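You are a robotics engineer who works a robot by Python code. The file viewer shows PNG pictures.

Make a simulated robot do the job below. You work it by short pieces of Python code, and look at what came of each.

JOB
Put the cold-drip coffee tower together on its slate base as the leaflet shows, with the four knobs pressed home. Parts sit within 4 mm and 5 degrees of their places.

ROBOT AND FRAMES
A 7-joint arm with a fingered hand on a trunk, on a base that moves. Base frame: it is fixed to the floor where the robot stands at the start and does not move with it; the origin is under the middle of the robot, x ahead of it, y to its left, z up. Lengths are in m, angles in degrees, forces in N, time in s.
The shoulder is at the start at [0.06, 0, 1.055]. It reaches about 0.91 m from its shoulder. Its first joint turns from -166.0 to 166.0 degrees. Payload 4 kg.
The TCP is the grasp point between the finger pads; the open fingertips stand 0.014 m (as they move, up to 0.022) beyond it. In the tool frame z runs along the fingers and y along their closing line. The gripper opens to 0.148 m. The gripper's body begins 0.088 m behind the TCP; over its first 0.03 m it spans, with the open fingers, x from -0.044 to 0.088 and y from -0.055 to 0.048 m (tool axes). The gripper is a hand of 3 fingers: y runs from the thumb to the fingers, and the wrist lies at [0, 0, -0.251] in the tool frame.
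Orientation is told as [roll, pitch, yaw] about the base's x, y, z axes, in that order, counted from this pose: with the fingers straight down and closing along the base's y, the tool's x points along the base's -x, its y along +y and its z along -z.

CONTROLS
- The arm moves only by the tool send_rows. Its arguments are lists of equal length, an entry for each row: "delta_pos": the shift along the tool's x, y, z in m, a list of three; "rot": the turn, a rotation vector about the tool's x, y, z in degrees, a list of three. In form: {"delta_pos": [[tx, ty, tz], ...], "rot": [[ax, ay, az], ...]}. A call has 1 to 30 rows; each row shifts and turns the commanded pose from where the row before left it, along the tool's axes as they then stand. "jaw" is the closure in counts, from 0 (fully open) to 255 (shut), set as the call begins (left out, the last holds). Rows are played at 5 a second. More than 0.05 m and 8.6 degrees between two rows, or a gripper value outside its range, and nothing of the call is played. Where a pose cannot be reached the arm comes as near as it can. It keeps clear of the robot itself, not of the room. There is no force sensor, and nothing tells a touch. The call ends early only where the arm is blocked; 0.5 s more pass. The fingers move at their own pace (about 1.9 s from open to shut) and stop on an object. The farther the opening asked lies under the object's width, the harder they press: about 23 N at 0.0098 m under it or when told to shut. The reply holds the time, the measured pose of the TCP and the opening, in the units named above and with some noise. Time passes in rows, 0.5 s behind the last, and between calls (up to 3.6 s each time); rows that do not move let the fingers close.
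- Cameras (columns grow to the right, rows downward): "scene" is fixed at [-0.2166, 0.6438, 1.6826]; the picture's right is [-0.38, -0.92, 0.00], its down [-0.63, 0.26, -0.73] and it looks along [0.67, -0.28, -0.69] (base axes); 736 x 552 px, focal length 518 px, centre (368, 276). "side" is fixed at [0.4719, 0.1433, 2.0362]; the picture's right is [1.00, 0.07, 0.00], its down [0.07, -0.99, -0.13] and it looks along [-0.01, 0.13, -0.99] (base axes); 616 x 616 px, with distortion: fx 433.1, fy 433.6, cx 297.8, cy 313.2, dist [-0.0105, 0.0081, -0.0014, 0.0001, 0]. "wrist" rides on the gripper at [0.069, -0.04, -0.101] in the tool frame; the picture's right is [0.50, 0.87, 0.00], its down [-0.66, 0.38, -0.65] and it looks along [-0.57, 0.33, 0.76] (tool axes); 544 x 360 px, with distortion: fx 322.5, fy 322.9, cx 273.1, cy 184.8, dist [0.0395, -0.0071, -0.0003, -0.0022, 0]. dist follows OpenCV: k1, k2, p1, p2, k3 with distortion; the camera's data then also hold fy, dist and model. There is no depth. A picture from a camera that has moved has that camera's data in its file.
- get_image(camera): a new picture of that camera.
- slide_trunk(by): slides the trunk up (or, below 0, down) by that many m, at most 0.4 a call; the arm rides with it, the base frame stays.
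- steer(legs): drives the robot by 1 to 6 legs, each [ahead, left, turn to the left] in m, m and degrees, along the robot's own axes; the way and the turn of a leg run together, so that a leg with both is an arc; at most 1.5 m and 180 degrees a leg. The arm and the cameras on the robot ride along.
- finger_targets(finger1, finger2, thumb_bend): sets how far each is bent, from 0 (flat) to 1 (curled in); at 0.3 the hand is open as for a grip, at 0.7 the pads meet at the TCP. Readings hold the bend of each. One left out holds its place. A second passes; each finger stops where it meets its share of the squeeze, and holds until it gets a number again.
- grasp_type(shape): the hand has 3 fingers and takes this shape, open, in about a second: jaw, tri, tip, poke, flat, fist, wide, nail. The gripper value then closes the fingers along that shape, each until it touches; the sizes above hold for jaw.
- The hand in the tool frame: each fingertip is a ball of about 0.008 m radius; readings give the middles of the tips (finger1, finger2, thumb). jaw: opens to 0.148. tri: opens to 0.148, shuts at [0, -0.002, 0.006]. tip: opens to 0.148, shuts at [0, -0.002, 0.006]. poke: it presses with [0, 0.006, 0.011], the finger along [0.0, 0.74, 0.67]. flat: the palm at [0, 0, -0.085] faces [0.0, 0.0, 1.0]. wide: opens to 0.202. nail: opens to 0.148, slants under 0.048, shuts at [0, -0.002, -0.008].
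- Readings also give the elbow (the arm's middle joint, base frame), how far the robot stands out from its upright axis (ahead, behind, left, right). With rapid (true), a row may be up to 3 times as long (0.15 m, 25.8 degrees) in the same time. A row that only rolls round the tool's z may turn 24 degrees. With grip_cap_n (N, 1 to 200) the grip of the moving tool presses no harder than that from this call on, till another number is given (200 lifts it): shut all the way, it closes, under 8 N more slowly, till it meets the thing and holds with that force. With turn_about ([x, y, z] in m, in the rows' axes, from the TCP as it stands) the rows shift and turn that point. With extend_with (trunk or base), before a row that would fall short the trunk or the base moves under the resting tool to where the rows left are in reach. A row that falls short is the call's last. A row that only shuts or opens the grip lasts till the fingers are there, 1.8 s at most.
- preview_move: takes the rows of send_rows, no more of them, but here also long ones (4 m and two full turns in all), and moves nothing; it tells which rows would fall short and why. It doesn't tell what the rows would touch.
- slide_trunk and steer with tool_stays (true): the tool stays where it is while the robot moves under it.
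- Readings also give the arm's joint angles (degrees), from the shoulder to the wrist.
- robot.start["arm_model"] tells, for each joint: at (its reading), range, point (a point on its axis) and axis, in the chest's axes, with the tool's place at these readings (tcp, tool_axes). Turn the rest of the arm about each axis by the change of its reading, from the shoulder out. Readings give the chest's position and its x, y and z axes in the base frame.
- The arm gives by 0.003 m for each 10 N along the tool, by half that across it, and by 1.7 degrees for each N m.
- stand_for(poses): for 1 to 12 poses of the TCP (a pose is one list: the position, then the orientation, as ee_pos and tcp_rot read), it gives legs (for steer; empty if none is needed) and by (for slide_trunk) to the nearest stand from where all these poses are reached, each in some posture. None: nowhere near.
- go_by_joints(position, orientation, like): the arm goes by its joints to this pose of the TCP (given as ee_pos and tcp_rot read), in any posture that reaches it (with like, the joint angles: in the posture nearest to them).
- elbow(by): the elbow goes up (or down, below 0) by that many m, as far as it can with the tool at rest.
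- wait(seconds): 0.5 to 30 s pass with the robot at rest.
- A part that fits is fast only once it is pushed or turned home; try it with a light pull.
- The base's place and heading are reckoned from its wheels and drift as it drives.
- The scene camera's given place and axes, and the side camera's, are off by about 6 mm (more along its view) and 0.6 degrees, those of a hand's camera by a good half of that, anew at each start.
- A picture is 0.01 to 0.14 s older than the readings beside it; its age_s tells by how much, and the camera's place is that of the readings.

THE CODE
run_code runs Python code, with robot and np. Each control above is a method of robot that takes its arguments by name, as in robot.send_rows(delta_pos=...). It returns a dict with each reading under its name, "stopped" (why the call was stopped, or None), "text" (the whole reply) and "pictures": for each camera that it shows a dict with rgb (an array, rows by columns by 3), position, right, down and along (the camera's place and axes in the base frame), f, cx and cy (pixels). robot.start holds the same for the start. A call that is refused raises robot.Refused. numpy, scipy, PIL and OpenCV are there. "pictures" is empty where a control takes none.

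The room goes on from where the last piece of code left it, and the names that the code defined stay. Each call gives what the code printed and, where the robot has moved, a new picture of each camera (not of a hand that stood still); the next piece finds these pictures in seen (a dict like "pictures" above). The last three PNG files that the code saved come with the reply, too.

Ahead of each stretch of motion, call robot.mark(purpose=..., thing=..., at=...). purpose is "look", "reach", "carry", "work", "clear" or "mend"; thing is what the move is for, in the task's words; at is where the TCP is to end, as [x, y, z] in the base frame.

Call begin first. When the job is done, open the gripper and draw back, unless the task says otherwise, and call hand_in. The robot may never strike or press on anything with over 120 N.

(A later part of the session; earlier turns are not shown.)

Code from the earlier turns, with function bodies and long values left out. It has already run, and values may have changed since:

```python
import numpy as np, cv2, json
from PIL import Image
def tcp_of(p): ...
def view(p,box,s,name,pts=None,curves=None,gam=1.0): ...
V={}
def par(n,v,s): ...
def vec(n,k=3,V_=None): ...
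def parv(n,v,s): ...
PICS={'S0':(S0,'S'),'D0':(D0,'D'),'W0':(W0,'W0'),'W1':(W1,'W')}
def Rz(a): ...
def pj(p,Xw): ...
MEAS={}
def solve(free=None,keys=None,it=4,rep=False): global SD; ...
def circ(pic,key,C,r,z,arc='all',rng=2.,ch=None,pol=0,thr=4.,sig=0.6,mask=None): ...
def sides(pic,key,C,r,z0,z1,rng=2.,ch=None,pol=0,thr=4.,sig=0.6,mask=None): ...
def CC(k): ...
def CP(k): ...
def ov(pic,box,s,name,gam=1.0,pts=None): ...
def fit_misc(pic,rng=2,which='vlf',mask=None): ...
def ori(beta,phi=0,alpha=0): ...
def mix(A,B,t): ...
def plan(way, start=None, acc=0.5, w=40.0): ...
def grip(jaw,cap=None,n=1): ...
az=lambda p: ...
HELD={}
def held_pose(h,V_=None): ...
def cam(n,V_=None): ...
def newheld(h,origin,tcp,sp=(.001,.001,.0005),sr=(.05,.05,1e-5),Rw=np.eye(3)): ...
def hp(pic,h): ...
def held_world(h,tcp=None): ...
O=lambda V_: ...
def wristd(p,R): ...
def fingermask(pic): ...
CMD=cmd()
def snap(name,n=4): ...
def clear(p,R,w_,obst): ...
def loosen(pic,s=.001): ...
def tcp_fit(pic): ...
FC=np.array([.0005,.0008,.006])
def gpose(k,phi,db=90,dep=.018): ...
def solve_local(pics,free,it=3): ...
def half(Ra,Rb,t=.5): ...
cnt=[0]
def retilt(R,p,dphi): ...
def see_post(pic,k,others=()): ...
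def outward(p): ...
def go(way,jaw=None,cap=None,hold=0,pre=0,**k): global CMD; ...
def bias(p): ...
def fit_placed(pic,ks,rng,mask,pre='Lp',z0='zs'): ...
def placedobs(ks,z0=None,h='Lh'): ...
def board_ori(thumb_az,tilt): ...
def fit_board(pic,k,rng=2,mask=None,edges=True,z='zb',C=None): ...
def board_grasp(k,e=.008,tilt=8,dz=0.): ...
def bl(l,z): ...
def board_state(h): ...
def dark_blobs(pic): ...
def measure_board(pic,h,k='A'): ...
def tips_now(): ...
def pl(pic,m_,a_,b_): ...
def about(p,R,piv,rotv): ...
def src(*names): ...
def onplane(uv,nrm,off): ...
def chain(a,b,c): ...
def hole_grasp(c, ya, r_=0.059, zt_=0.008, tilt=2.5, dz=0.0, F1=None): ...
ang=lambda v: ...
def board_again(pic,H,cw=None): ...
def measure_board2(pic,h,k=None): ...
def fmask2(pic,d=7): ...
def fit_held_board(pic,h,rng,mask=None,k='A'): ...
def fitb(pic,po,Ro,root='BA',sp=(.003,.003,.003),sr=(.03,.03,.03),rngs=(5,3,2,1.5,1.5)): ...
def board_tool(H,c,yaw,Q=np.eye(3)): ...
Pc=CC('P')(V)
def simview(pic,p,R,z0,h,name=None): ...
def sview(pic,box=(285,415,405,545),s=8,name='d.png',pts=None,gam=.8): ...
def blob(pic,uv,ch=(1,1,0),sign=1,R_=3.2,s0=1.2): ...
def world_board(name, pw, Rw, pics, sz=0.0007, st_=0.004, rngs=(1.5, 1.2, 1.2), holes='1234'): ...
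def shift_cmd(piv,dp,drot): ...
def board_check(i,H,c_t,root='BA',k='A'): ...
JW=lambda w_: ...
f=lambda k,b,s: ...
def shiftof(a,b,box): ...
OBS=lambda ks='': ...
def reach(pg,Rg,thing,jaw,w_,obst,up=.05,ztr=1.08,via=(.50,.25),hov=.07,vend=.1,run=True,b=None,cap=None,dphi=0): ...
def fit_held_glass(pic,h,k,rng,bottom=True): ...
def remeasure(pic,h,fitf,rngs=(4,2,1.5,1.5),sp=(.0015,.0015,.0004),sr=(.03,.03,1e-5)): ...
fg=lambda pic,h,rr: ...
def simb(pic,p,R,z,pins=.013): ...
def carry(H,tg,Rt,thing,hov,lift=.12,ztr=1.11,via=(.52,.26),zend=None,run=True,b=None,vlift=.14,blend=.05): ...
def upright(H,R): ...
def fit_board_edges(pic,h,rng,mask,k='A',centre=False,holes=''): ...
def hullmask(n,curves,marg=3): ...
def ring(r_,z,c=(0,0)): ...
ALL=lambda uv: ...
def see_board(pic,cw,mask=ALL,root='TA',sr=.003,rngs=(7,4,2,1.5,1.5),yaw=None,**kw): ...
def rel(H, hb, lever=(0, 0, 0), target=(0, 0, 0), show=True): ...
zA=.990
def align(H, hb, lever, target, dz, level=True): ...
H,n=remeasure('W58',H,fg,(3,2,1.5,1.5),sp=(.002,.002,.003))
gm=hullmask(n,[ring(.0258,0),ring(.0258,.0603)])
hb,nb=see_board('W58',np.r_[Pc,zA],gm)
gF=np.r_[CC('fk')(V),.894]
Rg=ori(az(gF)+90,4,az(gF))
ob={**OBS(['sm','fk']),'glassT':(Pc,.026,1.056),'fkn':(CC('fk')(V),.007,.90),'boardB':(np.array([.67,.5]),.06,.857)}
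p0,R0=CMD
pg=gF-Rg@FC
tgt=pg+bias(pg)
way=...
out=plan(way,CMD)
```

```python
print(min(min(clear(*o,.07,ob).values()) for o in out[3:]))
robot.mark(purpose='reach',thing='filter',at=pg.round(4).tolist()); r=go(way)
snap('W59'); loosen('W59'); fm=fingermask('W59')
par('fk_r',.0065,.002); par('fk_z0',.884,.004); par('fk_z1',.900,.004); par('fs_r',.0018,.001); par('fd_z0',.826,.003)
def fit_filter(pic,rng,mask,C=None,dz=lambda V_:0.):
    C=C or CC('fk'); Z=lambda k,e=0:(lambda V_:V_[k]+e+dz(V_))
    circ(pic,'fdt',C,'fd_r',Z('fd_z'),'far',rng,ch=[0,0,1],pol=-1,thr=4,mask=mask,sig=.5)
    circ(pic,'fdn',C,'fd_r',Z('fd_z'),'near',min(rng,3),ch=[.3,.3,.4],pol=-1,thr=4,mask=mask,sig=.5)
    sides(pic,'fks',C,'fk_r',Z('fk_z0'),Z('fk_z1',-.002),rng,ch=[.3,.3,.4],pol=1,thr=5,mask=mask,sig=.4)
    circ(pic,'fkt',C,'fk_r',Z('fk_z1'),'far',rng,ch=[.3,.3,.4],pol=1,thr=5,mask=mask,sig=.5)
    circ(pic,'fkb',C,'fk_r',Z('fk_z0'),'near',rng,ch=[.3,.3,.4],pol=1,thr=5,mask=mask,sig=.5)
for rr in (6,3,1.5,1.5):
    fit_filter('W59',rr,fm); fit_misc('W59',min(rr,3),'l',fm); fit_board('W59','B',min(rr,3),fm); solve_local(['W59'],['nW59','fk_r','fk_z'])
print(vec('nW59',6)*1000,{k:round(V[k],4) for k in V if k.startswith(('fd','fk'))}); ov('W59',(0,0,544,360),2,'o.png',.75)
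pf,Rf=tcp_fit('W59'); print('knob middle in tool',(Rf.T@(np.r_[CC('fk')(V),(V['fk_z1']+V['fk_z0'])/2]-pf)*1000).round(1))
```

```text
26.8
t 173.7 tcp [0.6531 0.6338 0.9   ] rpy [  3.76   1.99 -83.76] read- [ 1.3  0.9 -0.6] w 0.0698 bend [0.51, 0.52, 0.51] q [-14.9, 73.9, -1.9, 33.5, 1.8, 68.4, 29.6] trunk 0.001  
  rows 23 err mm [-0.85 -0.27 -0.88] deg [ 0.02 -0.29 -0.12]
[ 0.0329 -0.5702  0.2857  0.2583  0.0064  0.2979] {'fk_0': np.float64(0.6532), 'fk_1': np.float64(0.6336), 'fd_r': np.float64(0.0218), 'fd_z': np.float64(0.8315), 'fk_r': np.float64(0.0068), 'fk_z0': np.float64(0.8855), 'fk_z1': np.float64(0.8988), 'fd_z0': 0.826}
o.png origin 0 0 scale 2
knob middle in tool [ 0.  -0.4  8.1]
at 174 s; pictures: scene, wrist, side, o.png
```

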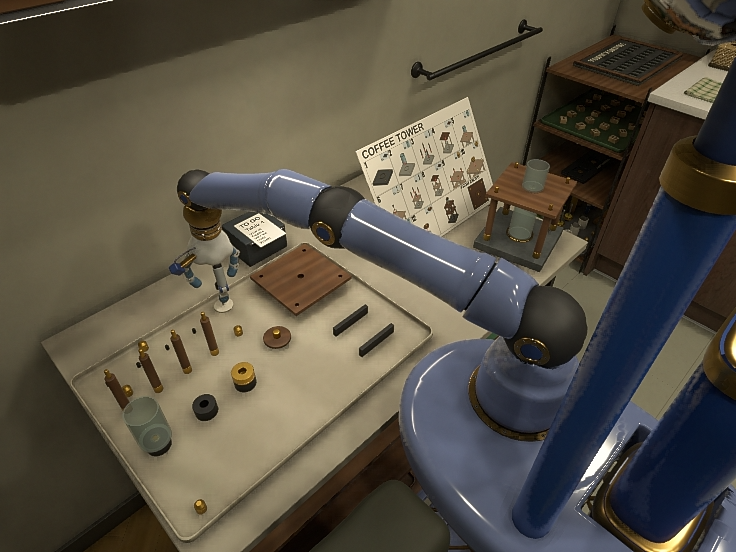

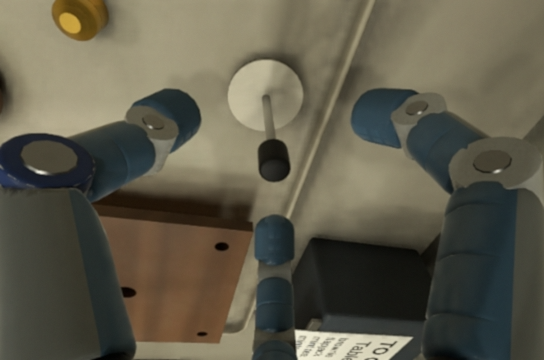

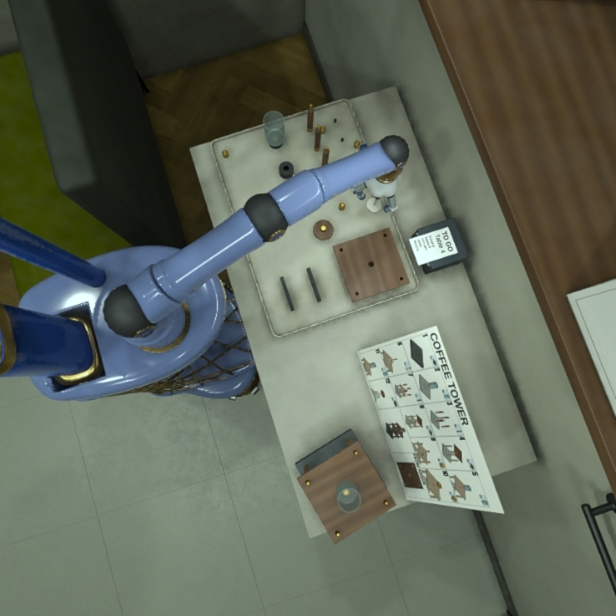

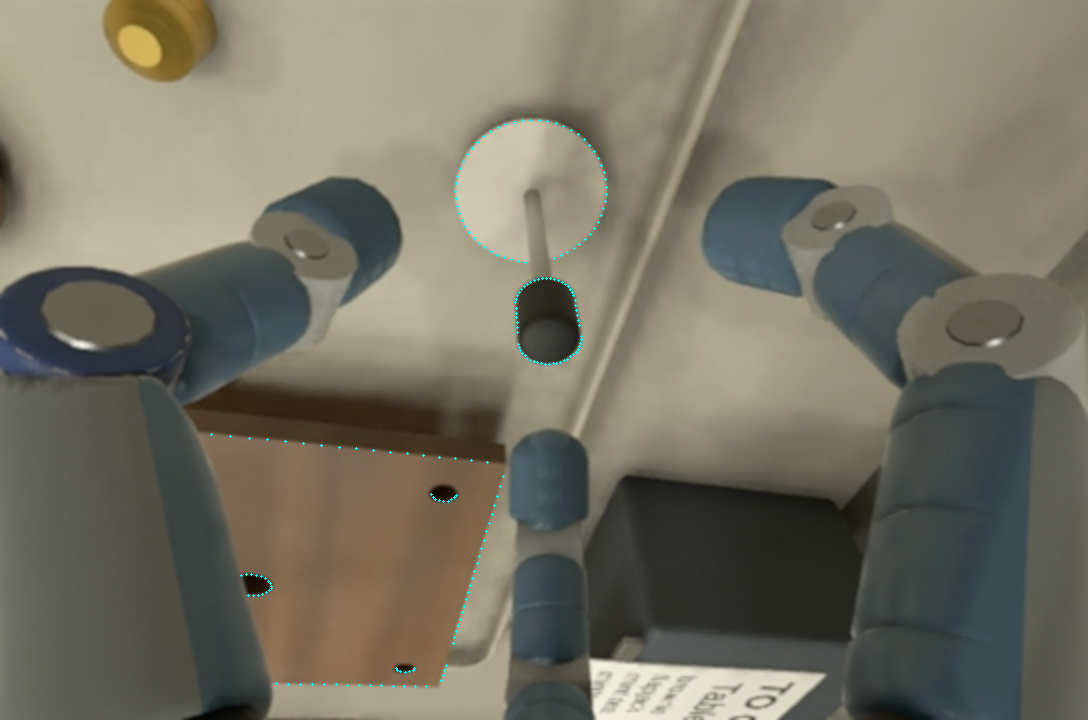

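```python
def fit_held_filter(pic,h,rng,mask=None):
    n=hp(pic,h); fm=fingermask(pic); mk=fm if mask is None else (lambda uv:fm(uv)&mask(uv)); z=V['zt']
    circ(n,'fdt',O,'fd_r',V['fd_z']-z,'all',rng,ch=[0,.2,.8],pol=-1,thr=3,mask=lambda uv:mk(uv)&(np.abs(uv[:,0]-pj(cam(n),[[0,0,.03]])[0,0])>6)|mk(uv)&(uv[:,1]<pj(cam(n),[[0,0,.007]])[0,1]),sig=.4)
    circ(n,'fkb',O,'fk_r',V['fk_z0']-z,'near',min(rng,4),ch=[.3,.3,.4],pol=1,thr=5,mask=fm,sig=.5)
    sides(n,'st',O,'fs_r',.012,V['fk_z0']-z-.01,min(rng,2),ch=[.3,.3,.4],pol=0,thr=3,mask=fm,sig=1.)
    return n
r=grip(255,5); snap('W60'); loosen('W60')
newheld('fil',np.r_[CC('fk')(V),V['zt']],tcp_fit('W59'))
H,n=remeasure('W60','fil',fit_held_filter); ov(n,(180,30,380,260),4,'o.png',.75)
```

```text
t 176.7 tcp [0.6532 0.6339 0.8995] rpy [  3.77   1.99 -83.75] read- [ 1.4  1.  -0.5] w 0.0113 bend [0.69, 0.67, 0.66] q [-14.9, 74.0, -1.9, 33.3, 1.8, 68.4, 29.6] trunk 0.001  
  tips [[0.0075, 0.0044, 0.0059], [-0.0123, 0.0073, 0.0064], [0.0002, -0.015, 0.005]]
fil.171 shift mm [-1.16 -1.59  0.88] turn [0.77 0.34] origin in tool [-2.7 -6.2 72.2] axis in tool deg [1.2  4.01] sd [0.21, 0.21, 0.22, 3.23, 3.34]
o.png origin 180 30 scale 4
at 177 s; pictures: scene, wrist, side, o.png
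```

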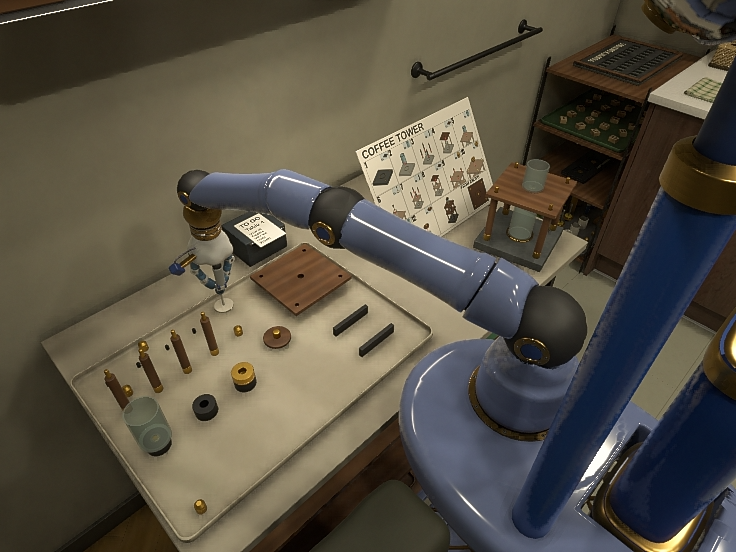

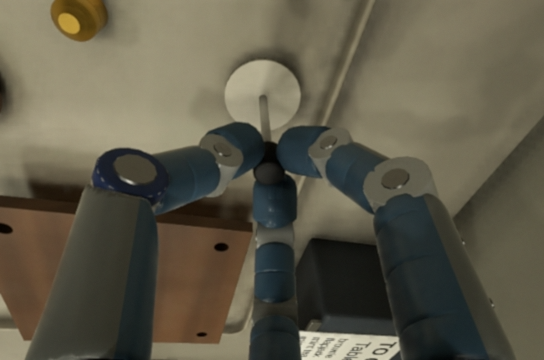

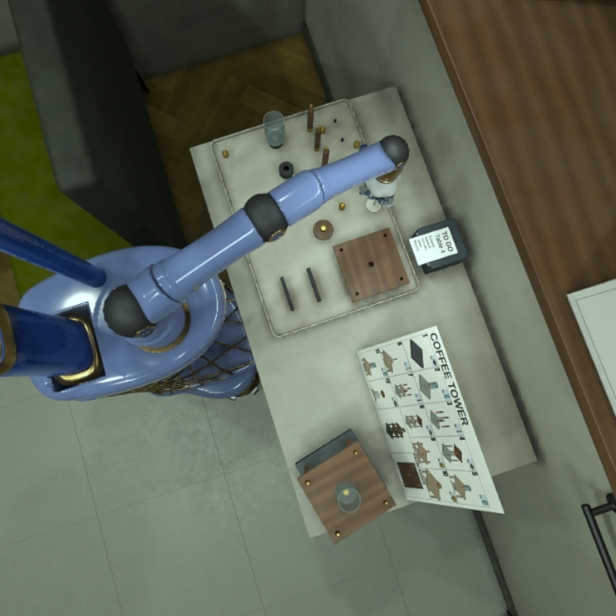

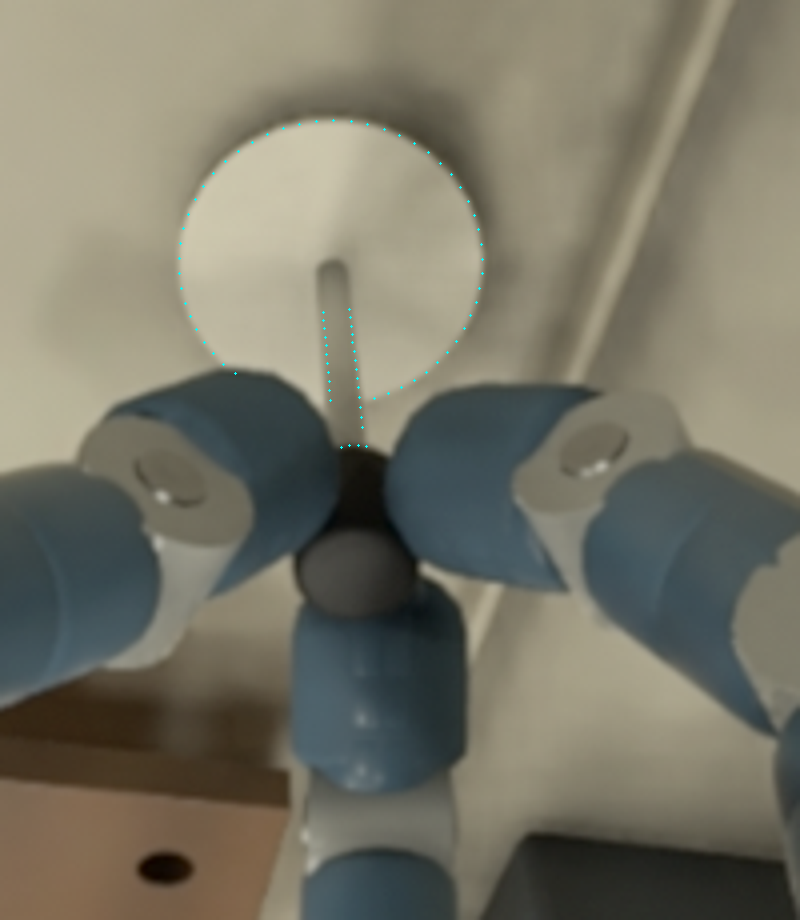

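```python
p0,R0=CMD; Hc=H; tg=np.r_[Pc,1.0552]; Rt=upright(H,Rz(az(tg)-az(p0)+8)@R0); po,Ro=held_pose(H); ph_=tg+[0,0,.016]-Rt@po; ph_=ph_+bias(ph_)
way=[(p0+[0,0,.07]-outward(p0)*.004,R0,.04,.12),([.60,.27,1.13],half(R0,Rt),.2,.24),(ph_+[-.003,.012,.014],Rt,.014,.22),(ph_,Rt,0,.08)]
out=plan(way,CMD); print(max(wristd(*o) for o in out)); print(np.array([p+R@po for p,R in out]).round(3).tolist())
print([round(.662+.15*(min(p[2],1.08)-.824)/.256-p[:2]@[.93,.37],3) for p,R in out])
```

```text
0.6525379089363441
[[0.652, 0.634, 0.828], [0.652, 0.633, 0.841], [0.65, 0.632, 0.865], [0.648, 0.622, 0.894], [0.643, 0.587, 0.918], [0.637, 0.544, 0.937], [0.63, 0.5, 0.956], [0.624, 0.457, 0.975], [0.619, 0.414, 0.993], [0.614, 0.37, 1.01], [0.609, 0.326, 1.025], [0.606, 0.282, 1.037], [0.603, 0.237, 1.048], [0.601, 0.193, 1.057], [0.599, 0.149, 1.064], [0.598, 0.105, 1.069], [0.598, 0.061, 1.073], [0.598, 0.018, 1.076], [0.598, -0.026, 1.079], [0.598, -0.07, 1.082], [0.598, -0.107, 1.085], [0.6, -0.129, 1.079], [0.601, -0.136, 1.072]]
[np.float64(-0.136), np.float64(-0.127), np.float64(-0.112), np.float64(-0.089), np.float64(-0.057), np.float64(-0.024), np.float64(0.009), np.float64(0.041), np.float64(0.074), np.float64(0.103), np.float64(0.123), np.float64(0.143), np.float64(0.162), np.float64(0.18), np.float64(0.198), np.float64(0.215), np.float64(0.231), np.float64(0.248), np.float64(0.264), np.float64(0.28), np.float64(0.294), np.float64(0.301), np.float64(0.302)]
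at 177 s; pictures: none, as the robot has not moved
```

```python
robot.mark(purpose='carry',thing='filter',at=(ph_-[0,0,.075]).round(4).tolist()); r=go(way)
snap('W61'); loosen('W61'); H,n=remeasure('W61',H,fit_held_filter,(12,6,3,1.5,1.5),sr=(.06,.06,1e-5))
def see_glass(pic,cw,k,mask,rngs=(6,3,1.5,1.5)):
    pf,Rf=tcp_of(PICS[pic][0]); cnt[0]+=1; h='G%s.%d'%(k,cnt[0]+100); HELD[h]={'p':Rf.T@(np.array(cw)-pf),'R':Rf.T,'g':np.zeros(3)}; parv('h'+h+'_',np.zeros(6),[.003,.003,.002,.004,.004,1e-5]); n=hp(pic,h); fm=fingermask(pic); mk=lambda uv:fm(uv)&mask(uv); hh=V[k+'_z1']-V[k+'_z0']
    for rr in rngs:
        circ(n,'t',O,k+'_r',hh,'far',rr,ch=[-1,.5,.5],pol=-1,thr=1,mask=mk,sig=.7); circ(n,'tn',O,k+'_r',hh,'near',min(rr,3),ch=[.3,.4,.3],pol=-1,thr=2,mask=mk,sig=.5)
        sides(n,'s',O,k+'_r',0,hh,rr,ch=[-1,.5,.5],pol=-1,thr=1,mask=mk,sig=.7); circ(n,'b',O,k+'_r',0,'near',rr,ch=[-1,.5,.5],pol=-1,thr=1,mask=mk,sig=.7)
        solve_local([n],['h'+h+'_'])
    print(h,'world',held_world(h,(pf,Rf))[0].round(4),'sd',[round(float(SD['h%s_%d'%(h,i)])*1000,2) for i in range(3)]); return h,n
fmk=hullmask(n,[ring(.0218,.007),ring(.0218,.001),ring(.007,.07)])
hg,ng=see_glass('W61',np.r_[Pc,.9945],'sm',fmk); gm=hullmask(ng,[ring(.0258,0),ring(.0258,.0603)])
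hb,nb=see_board('W61',np.r_[Pc,zA],lambda uv:gm(uv)&fmk(uv))
d=rel(H,hg,(0,0,0),(0,0,.0603)); d=rel(H,hb,(0,0,0),(0,0,.0635))
def ovs(ns,box,s,name='o.png',gam=.75):
    cur=[pj(cam(n_),f_(V)) for n_ in ns for (pc_,f_,a,q,sg) in MEAS.values() if pc_==n_]; view(cam(ns[0]),box,s,name,None,cur,gam)
ovs([n,ng,nb],(60,0,480,260),2.6)
```

```text
t 181.6 tcp [ 0.602  -0.1368  1.1433] rpy [   4.08    1.48 -149.48] read- [ 2.3 -1.6 -0.3] w 0.0114 bend [0.69, 0.67, 0.66] q [50.8, 49.6, -23.5, 40.6, 18.0, 87.9, 15.6] trunk 0.001  
  rows 22 err mm [-1.02 -0.35 -1.43] deg [ 0.08 -0.28 -0.09]
fil.172 shift mm [-1.05  0.44  0.63] turn [-0.45 -2.14] origin in tool [-3.  -4.7 71.6] axis in tool deg [1.88 1.93] sd [0.37, 0.46, 0.3, 8.21, 6.48]
Gsm.173 world [ 0.5984 -0.1348  0.995 ] sd [0.13, 0.17, 0.69]
TA.174 world [ 0.5988 -0.1349  0.9911] rot [-0.02  0.04 -0.22] sd [0.1, 0.26, 0.23, 2.61, 2.8, 1.73]
>> held - target mm [ 2.88 -2.92 16.1 ] lean deg [-0.47  2.13]
>> held - target mm [ 2.47 -2.75 16.87] lean deg [-0.47  2.13]
o.png origin 60 0 scale 2.6
at 182 s; pictures: scene, wrist, side, o.png
```

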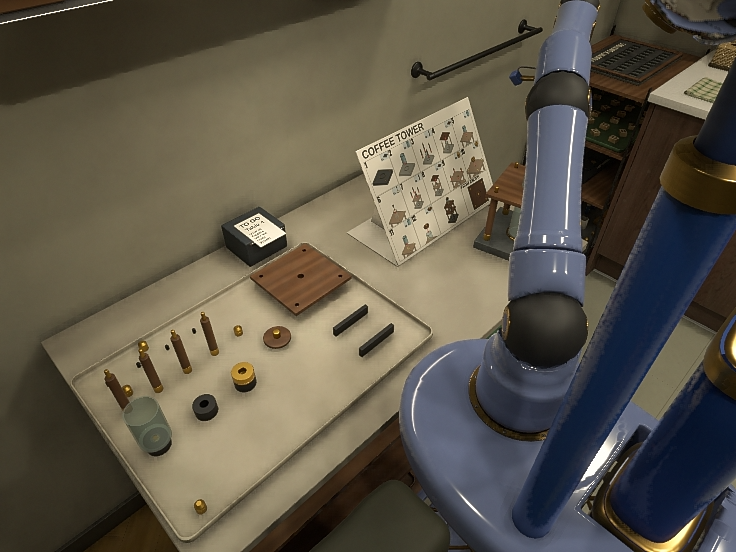

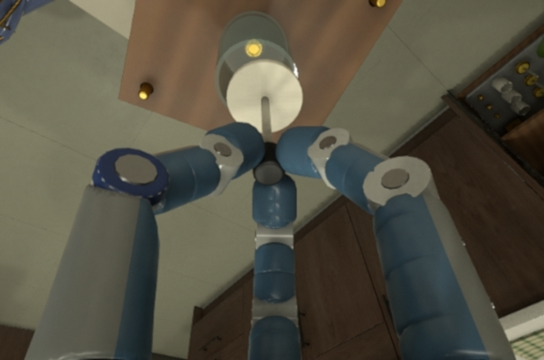

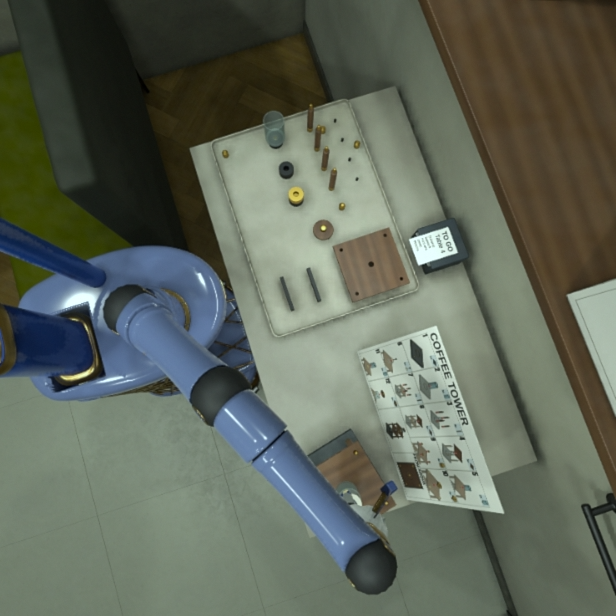

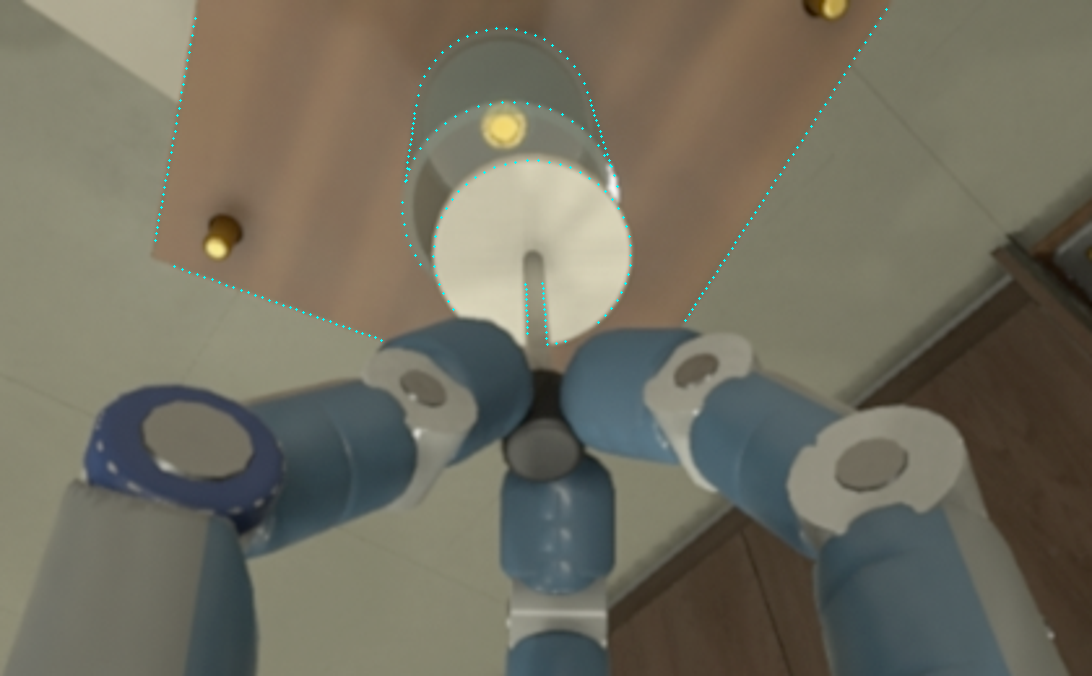

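```python
pa,Ra=align(H,hg,(0,0,0),(0,0,.0603),.004); print(wristd(pa,Ra)); r=go([(pa,Ra,0,.04)])
def filt_look(i,H,glass=True):
    pic='W%d'%i; snap(pic); loosen(pic); H,n=remeasure(pic,H,fit_held_filter,(4,3,1.5,1.5),sp=(.001,.001,.0004)); fmk=hullmask(n,[ring(.0218,.007),ring(.0218,.001),ring(.007,.07)])
    hg,ng=see_glass(pic,np.r_[Pc,.9945],'sm',fmk); gm=hullmask(ng,[ring(.0258,0),ring(.0258,.0603)]); hb,nb=see_board(pic,np.r_[Pc,zA],lambda uv:gm(uv)&fmk(uv))
    rel(H,hg,(0,0,0),(0,0,.0603)); rel(H,hb,(0,0,0),(0,0,0)); ovs([n,ng,nb],(60,0,480,260),2.6); return H,hg,hb
H,hg,hb=filt_look(62,H)
```

```text
0.6447058945545495
t 182.4 tcp [ 0.5994 -0.1367  1.1314] rpy [   2.      1.69 -149.51] read- [2.2 0.2 0.8] w 0.0114 bend [0.69, 0.67, 0.66] q [51.8, 51.1, -22.8, 39.6, 18.7, 89.2, 15.3] trunk 0.001  
  rows 2 err mm [-1.24 -0.56 -1.16] deg [-0.15  0.13 -0.07]
fil.175 shift mm [-0.15  0.24  0.15] turn [-0.13 -0.12] origin in tool [-2.9 -4.7 71.5] axis in tool deg [2.02 1.83] sd [0.37, 0.43, 0.29, 7.69, 6.31]
Gsm.176 world [ 0.5982 -0.1354  0.9949] sd [0.12, 0.15, 0.61]
TA.177 world [ 0.5985 -0.1355  0.9911] rot [-0.03  0.03 -0.21] sd [0.09, 0.28, 0.22, 2.53, 2.84, 1.63]
>> held - target mm [-0.6   0.04  4.59] lean deg [0.07 0.16]
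>> held - target mm [-0.99  0.14 68.66] lean deg [0.07 0.16]
o.png origin 60 0 scale 2.6
at 182 s; pictures: scene, wrist, side, o.png
```

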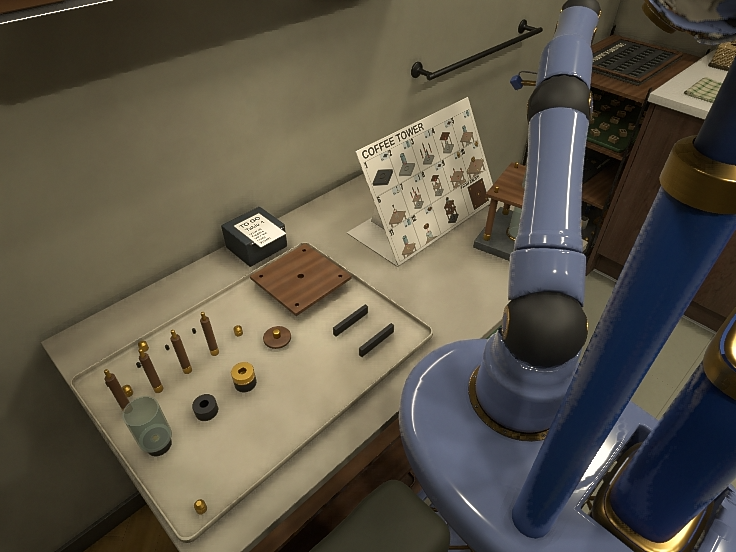

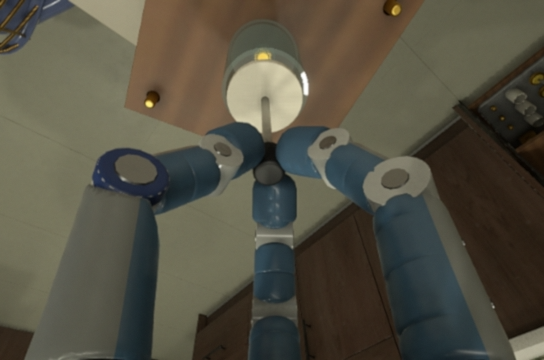

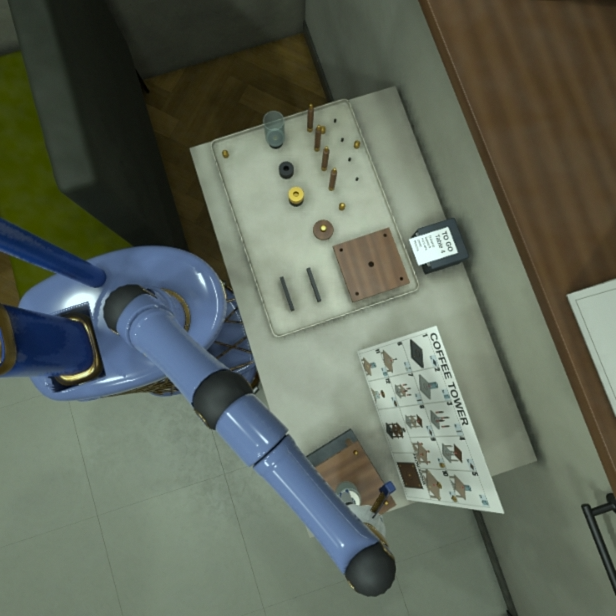

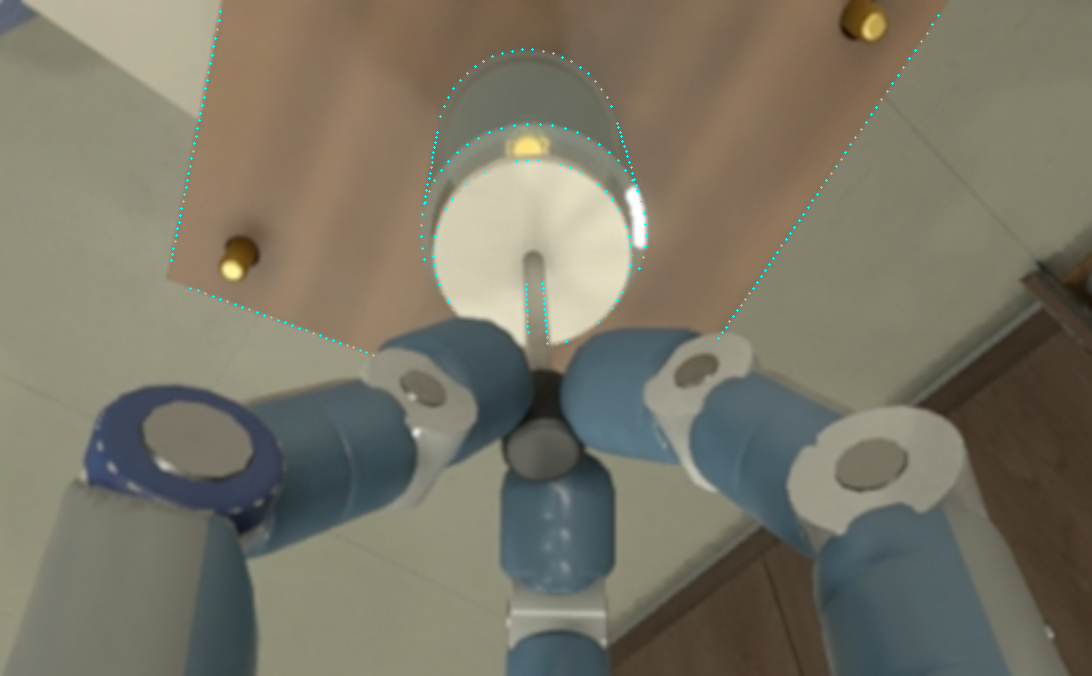

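```python
pa,Ra=CMD; pa=pa+[.0007,-.0001,0]; r=go([(pa-[0,0,.002],Ra,.001,.02),(pa-[0,0,.017],Ra,0,.03)])
H,hg,hb=filt_look(63,H)
```

```text
t 183.4 tcp [ 0.6001 -0.1365  1.1146] rpy [   1.92    1.71 -149.53] read- [ 3.4  1.  -0.6] w 0.0114 bend [0.69, 0.67, 0.66] q [51.1, 50.8, -22.8, 43.4, 18.6, 85.9, 14.8] trunk 0.001  
  rows 4 err mm [-1.29 -0.21 -0.94] deg [-0.07  0.16 -0.08]
fil.178 shift mm [ 1.83 -1.5  -0.04] turn [0.98 1.3 ] origin in tool [-3.2 -4.5 71.5] axis in tool deg [0.9  3.01] sd [0.39, 0.47, 0.29, 8.5, 6.9]
Gsm.179 world [ 0.5983 -0.1352  0.9946] sd [0.11, 0.14, 0.52]
TA.180 world [ 0.5987 -0.1352  0.9911] rot [-0.03  0.06 -0.15] sd [0.09, 0.26, 0.18, 2.44, 2.55, 1.49]
>> held - target mm [ -0.23  -0.12 -11.9 ] lean deg [-0.3  -1.42]
>> held - target mm [-0.73 -0.14 51.89] lean deg [-0.3  -1.42]
o.png origin 60 0 scale 2.6
at 183 s; pictures: scene, wrist, side, o.png
```

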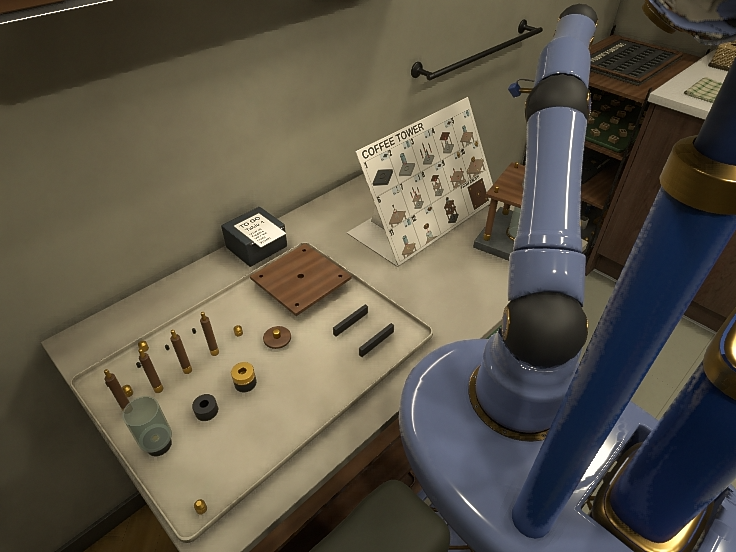

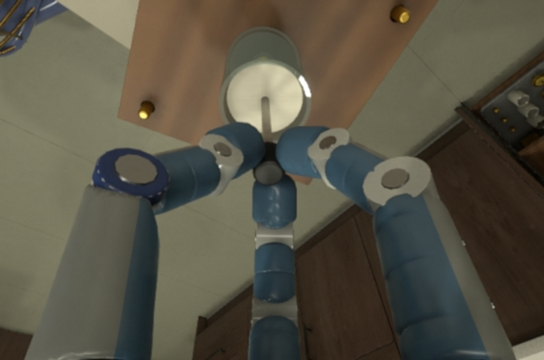

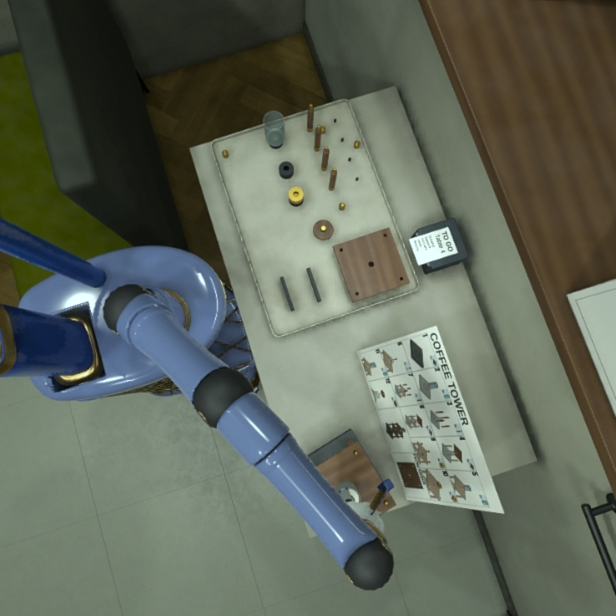

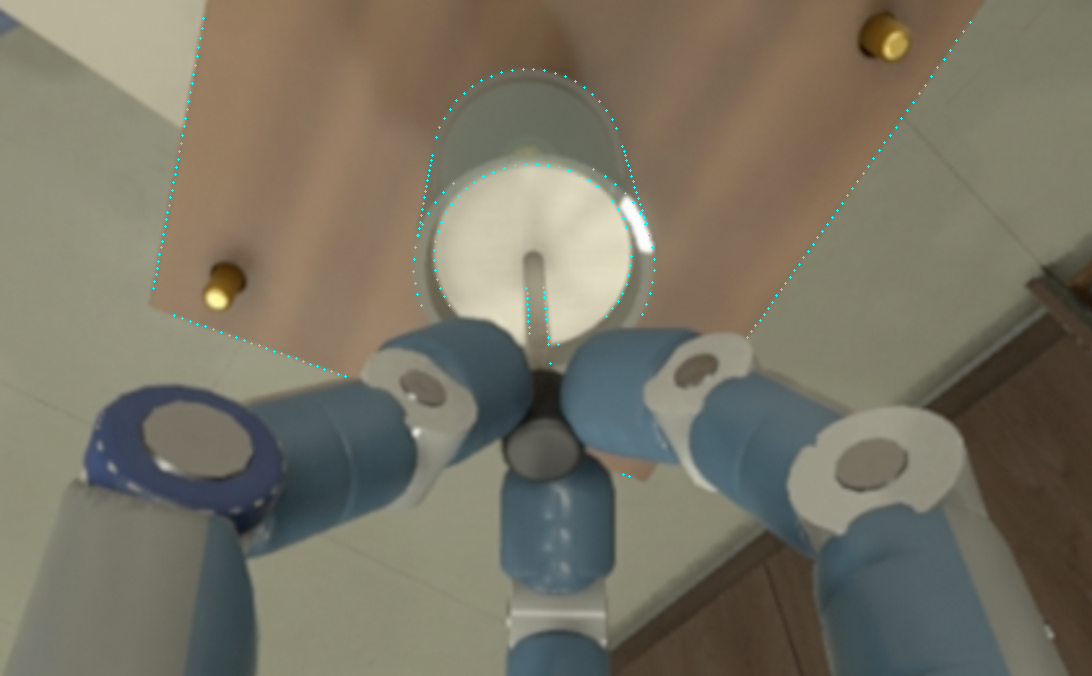

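```python
r=go([(CMD[0]+[.0003,0,-.047],CMD[1],0,.05)])
snap('W64'); loosen('W64'); gm=hullmask(hp('W64',H),[ring(.03,0),ring(.03,.065)]); hb,nb=see_board('W64',np.r_[Pc,zA],gm); rel(H,hb)
Image.fromarray(np.hstack([view(cam(k),(190,40,350,230),4,None,None,None,.75) for k in('W62','W64')])).save('m.png')
```

```text
t 185.1 tcp [ 0.6006 -0.1347  1.069 ] rpy [   2.06    1.73 -149.37] read- [ 1.6 -0.9 -0.3] w 0.0119 bend [0.69, 0.67, 0.66] q [49.9, 50.9, -22.4, 51.5, 18.7, 78.0, 13.6] trunk 0.001  
  rows 6 err mm [-1.05  1.59  0.44] deg [-0.18  0.07  0.07]
TA.181 world [ 0.6002 -0.1345  0.9913] rot [-0.1   0.05 -0.11] sd [0.1, 0.13, 0.15, 1.65, 2.87, 1.11]
>> held - target mm [-1.49  0.87  6.06] lean deg [-0.3  -1.42]
at 185 s; pictures: scene, wrist, side, m.png
```

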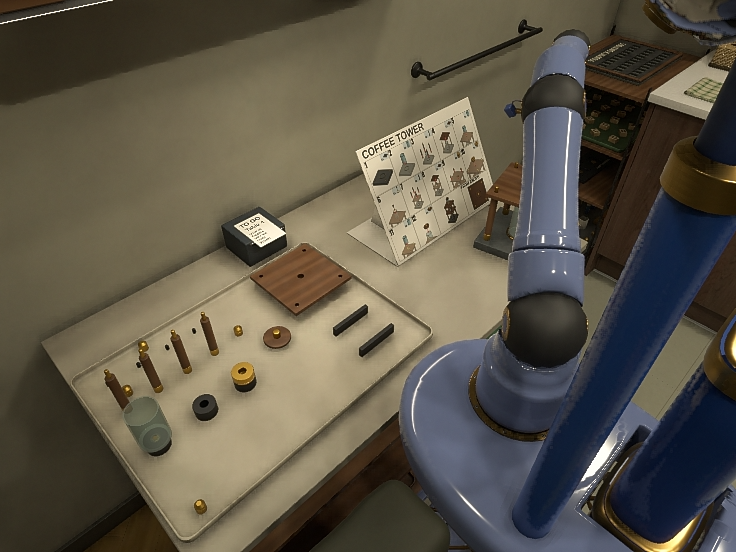

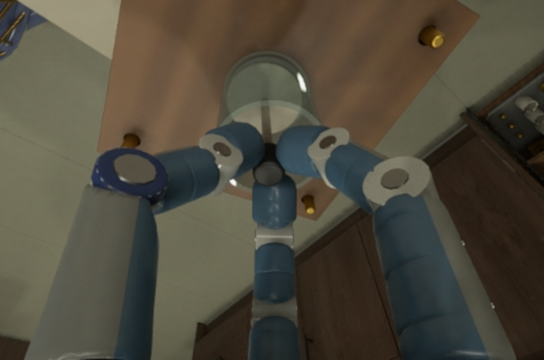

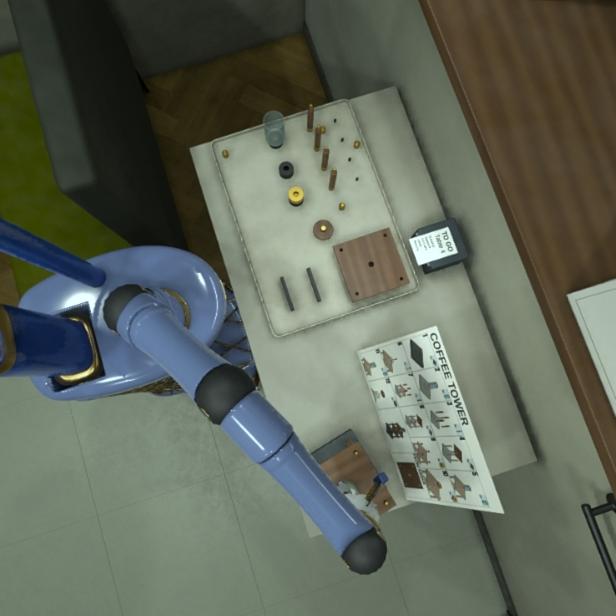

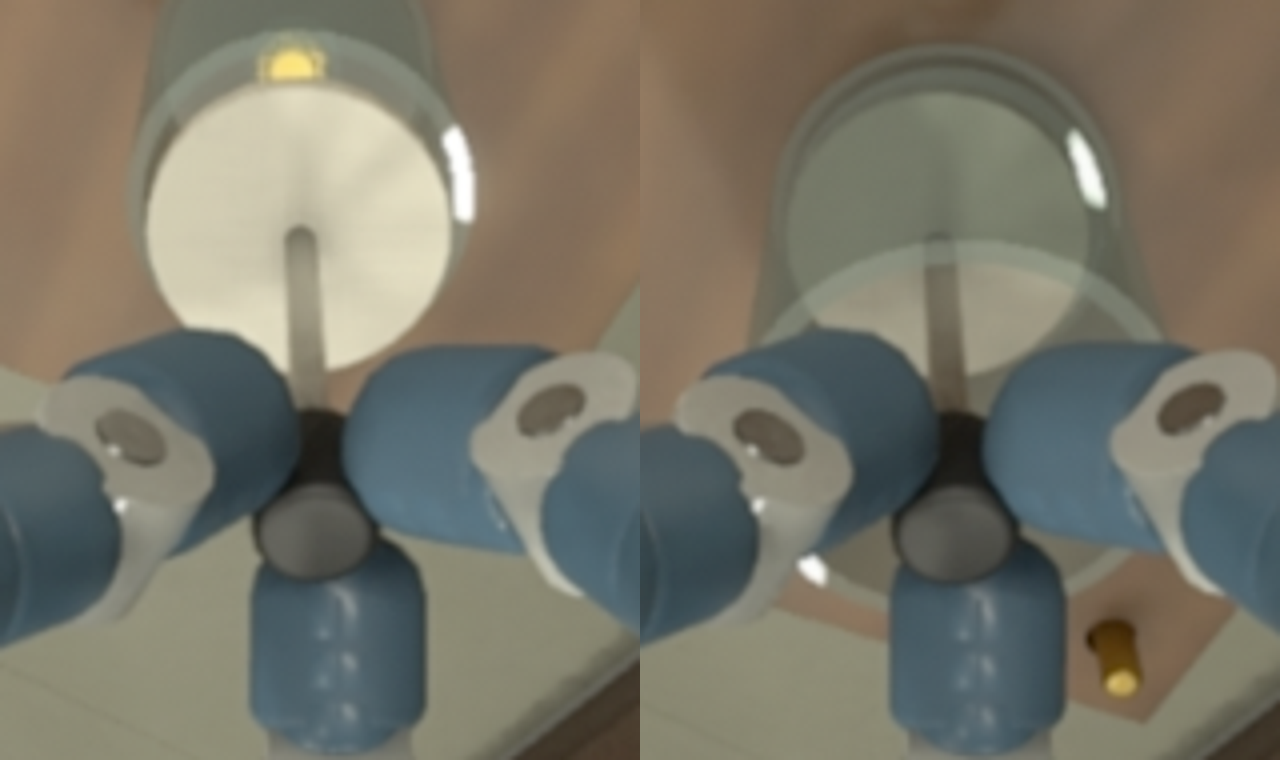

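```python
p0,R0=CMD; robot.mark(purpose='clear',thing='filter',at=(p0+[0,0,.014]).round(4).tolist())
r=go([(p0+[.0005,-.0003,.0012],R0,0,.01)],jaw=JW(.021),hold=4); print(r['fingertips'])
snap('W65'); Image.fromarray(np.hstack([view(cam(k),(190,40,350,230),4,None,None,None,.75) for k in('W64','W65')])).save('m.png')
for k,phi in (('S4',21),('S1',12),('S3',0),('S2',3)):
    gone={'S4':[], 'S1':['S4'],'S3':['S4','S1'],'S2':['S4','S1','S3']}[k]
    for db in (50,70,90,110):
        pg,Rg=gpose(k,phi,db,.04); print(k,db,round(wristd(pg,Rg),3),sorted(clear(pg,Rg,.042,OBS(gone+[k,'sm','fk'])).items(),key=lambda x:x[1])[:2])
```

```text
t 186.2 tcp [ 0.6012 -0.136   1.0682] rpy [   2.01    1.74 -149.49] read- [ 0.  -0.9  1.2] w 0.0211 bend [0.65, 0.65, 0.64] q [50.0, 51.1, -22.4, 51.2, 18.7, 78.1, 13.7] trunk 0.001  
  rows 5 err mm [-1.03  0.57 -1.62] deg [-0.13  0.08 -0.05]
[[0.0147, 0.0078, 0.0055], [-0.016, 0.0097, 0.0045], [0.0001, -0.0177, 0.0046]]
S4 50 0.511 [('S3', 31.6), ('S3t', 35.4)]
S4 70 0.51 [('S3', 32.4), ('S3t', 34.4)]
S4 90 0.51 [('S3', 15.5), ('S3t', 15.7)]
S4 110 0.51 [('S3t', 2.2), ('S3', 2.5)]
S1 50 0.651 [('S2', -11.9), ('S2t', -7.4)]
S1 70 0.651 [('S2', -7.8), ('S2t', -4.8)]
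S1 90 0.651 [('big', 6.7), ('S2t', 9.9)]
S1 110 0.651 [('big', 19.2), ('S2t', 25.9)]
S3 50 0.631 [('S2t', 26.5), ('S2', 30.5)]
S3 70 0.631 [('S2t', 26.4), ('S2', 30.4)]
S3 90 0.63 [('S2', 12.1), ('S2t', 16.5)]
S3 110 0.631 [('S2', -6.5), ('S2t', -2.3)]
S2 50 0.651 [('big', 25.4), ('valve', 106.3)]
S2 70 0.651 [('big', 28.2), ('valve', 121.2)]
S2 90 0.651 [('big', 41.4), ('valve', 114.3)]
S2 110 0.651 [('big', 34.6), ('valve', 100.7)]
at 186 s; pictures: scene, wrist, side, m.png
```

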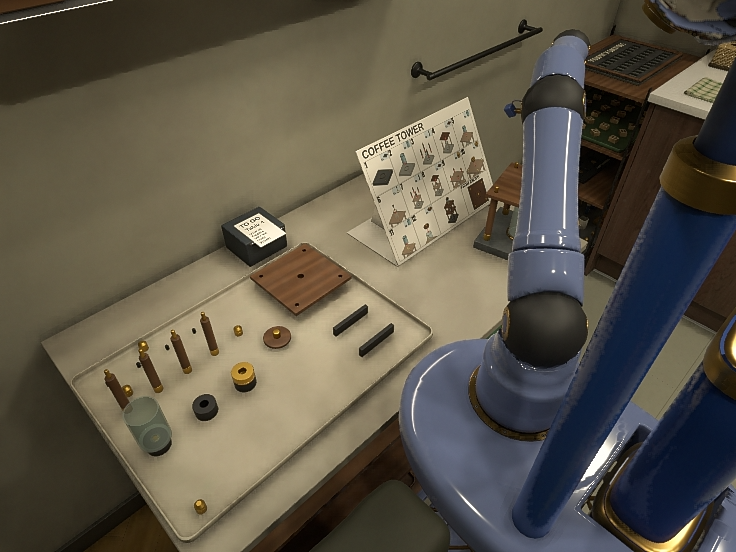

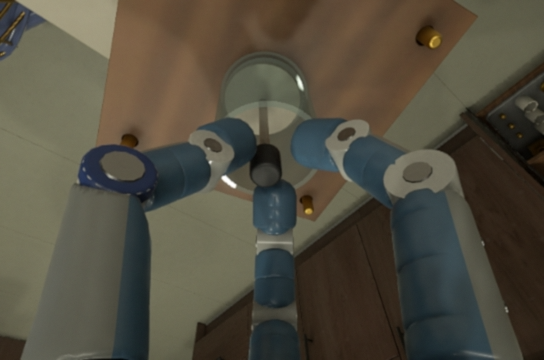

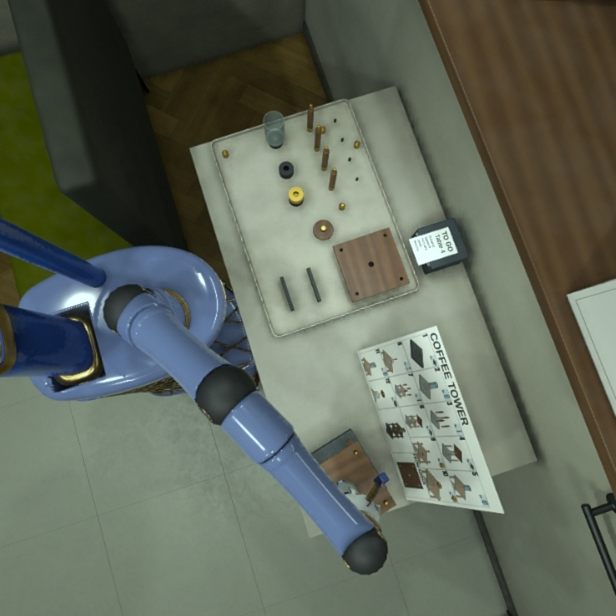

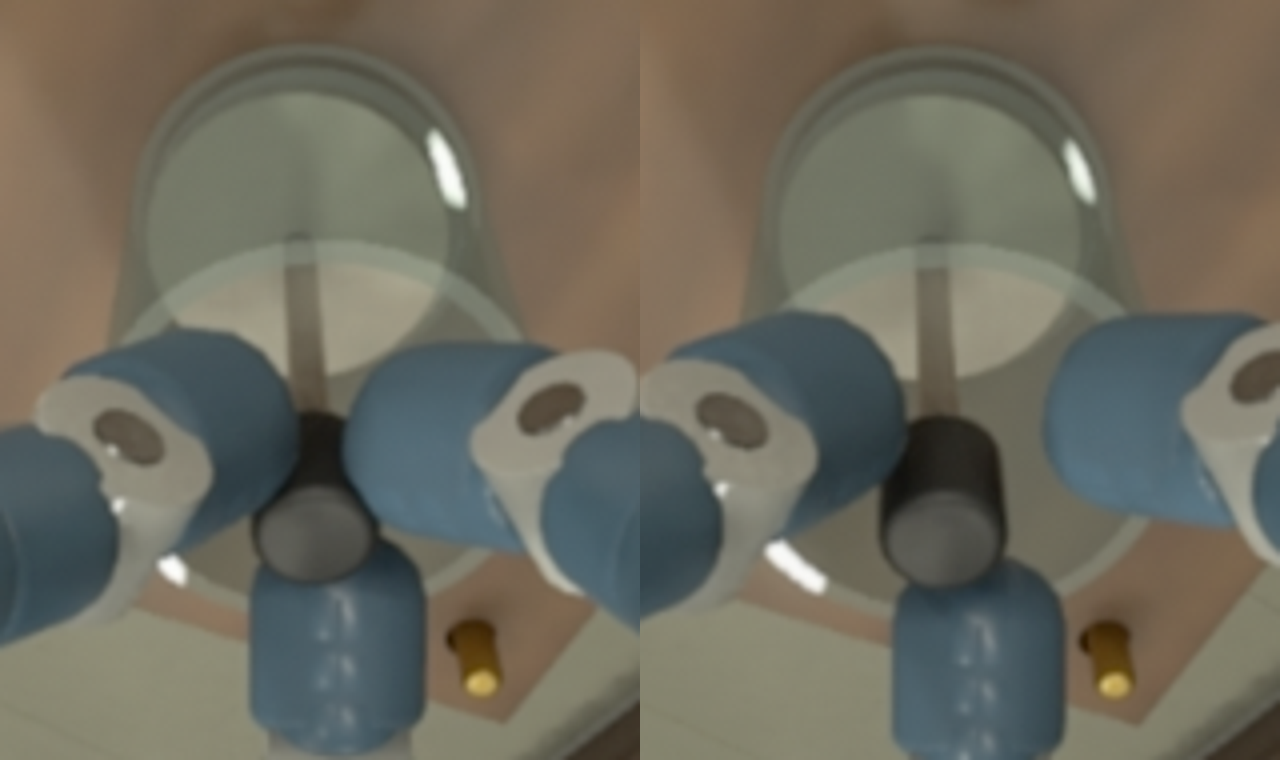

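```python
TOW=lambda ks='':{'glassT':(Pc,.026,1.056),'fknT':(Pc,.007,1.071),**placedobs(ks,zA,'Sh'),**{'pin'+k:(CP('P'+k)(V)[:2],.004,1.004) for k in 'abcd'}}
def chk(way,w_,obst,start=None):
    out=plan(way,start or CMD); dense=[mix(out[i],out[i+1],t) for i in range(len(out)-1) for t in (0,.25,.5,.75)]+[out[-1]]; cl={}
    for o in dense:
        for k_,v in clear(*o,w_,obst).items(): cl[k_]=min(cl.get(k_,999),v)
    print('max reach',max(wristd(*o) for o in out).round(4),'rows',len(out)-1,sorted(cl.items(),key=lambda x:x[1])[:5]); return cl
pg,Rg=gpose('S4',21,70,.04); p0,R0=CMD; tgt=pg+bias(pg)*.4
way=[(p0+[0,0,.045]-R0[:,1]*.004,R0,.02,.12),([.53,.25,1.09],half(R0,Rg),.2,.24),(tgt+[0,0,.115],Rg,.03,.24),(tgt+[0,0,.085],Rg,0,.12)]
chk(way,.022,{**TOW(),**OBS(['sm','fk'])})
chk([(tgt,Rg,0,.1)],.042,OBS(['sm','fk']),(tgt+[0,0,.085],Rg))
robot.mark(purpose='reach',thing='short post',at=pg.round(4).tolist()); r=go(way); r=go([(tgt,Rg,0,.1)],jaw=JW(.042),cap=6); print(r['fingertips'])
see_post('W66','S4',('S3',)); ov('W66',(0,0,544,360),2,'o.png',.75)
pf,Rf=tcp_fit('W66'); print('post at grasp height in tool',(Rf.T@(np.r_[CC('S4')(V),V['zt']+V['Sh']-.04]-pf)*1000).round(1))
```

```text
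max reach 0.6325 rows 22 [('glassT', -0.9), ('fknT', 0.9), ('S4t', 14.1), ('S4', 34.0), ('S3t', 49.0)]
max reach 0.5135 rows 6 [('S4', 10.7), ('S4t', 11.4), ('S3', 32.5), ('S3t', 34.5), ('valve', 42.2)]
t 191.2 tcp [0.524  0.6758 0.9756] rpy [ 13.99  16.04 -91.2 ] read- [ 2.3 -0.5  0.4] w 0.0218 bend [0.64, 0.65, 0.64] q [-24.1, 39.4, 1.0, 91.0, -1.4, 28.5, 51.1] trunk 0.001  
  rows 22 err mm [ 0.19 -0.16 -0.9 ] deg [ 0.1  -0.13 -0.08]
t 192.9 tcp [0.5246 0.6762 0.8909] rpy [ 14.12  16.1  -91.14] read- [ 1.   1.2 -0.6] w 0.0422 bend [0.59, 0.59, 0.58] q [-24.5, 48.7, 0.5, 91.4, -1.2, 18.8, 51.0] trunk 0.001  
  CMD resync [ 1.3269  0.3321 -0.283 ] [ 0.0669 -0.0963  0.0104]
  rows 6 err mm [ 0.74  0.17 -0.6 ] deg [ 0.16 -0.26 -0.05]
[[0.0246, 0.0144, 0.0062], [-0.0246, 0.0138, 0.0056], [0.0001, -0.0296, 0.0057]]
o.png origin 0 0 scale 2
post at grasp height in tool [ 0.  -0.5  6.1]
at 193 s; pictures: scene, wrist, side, o.png
```

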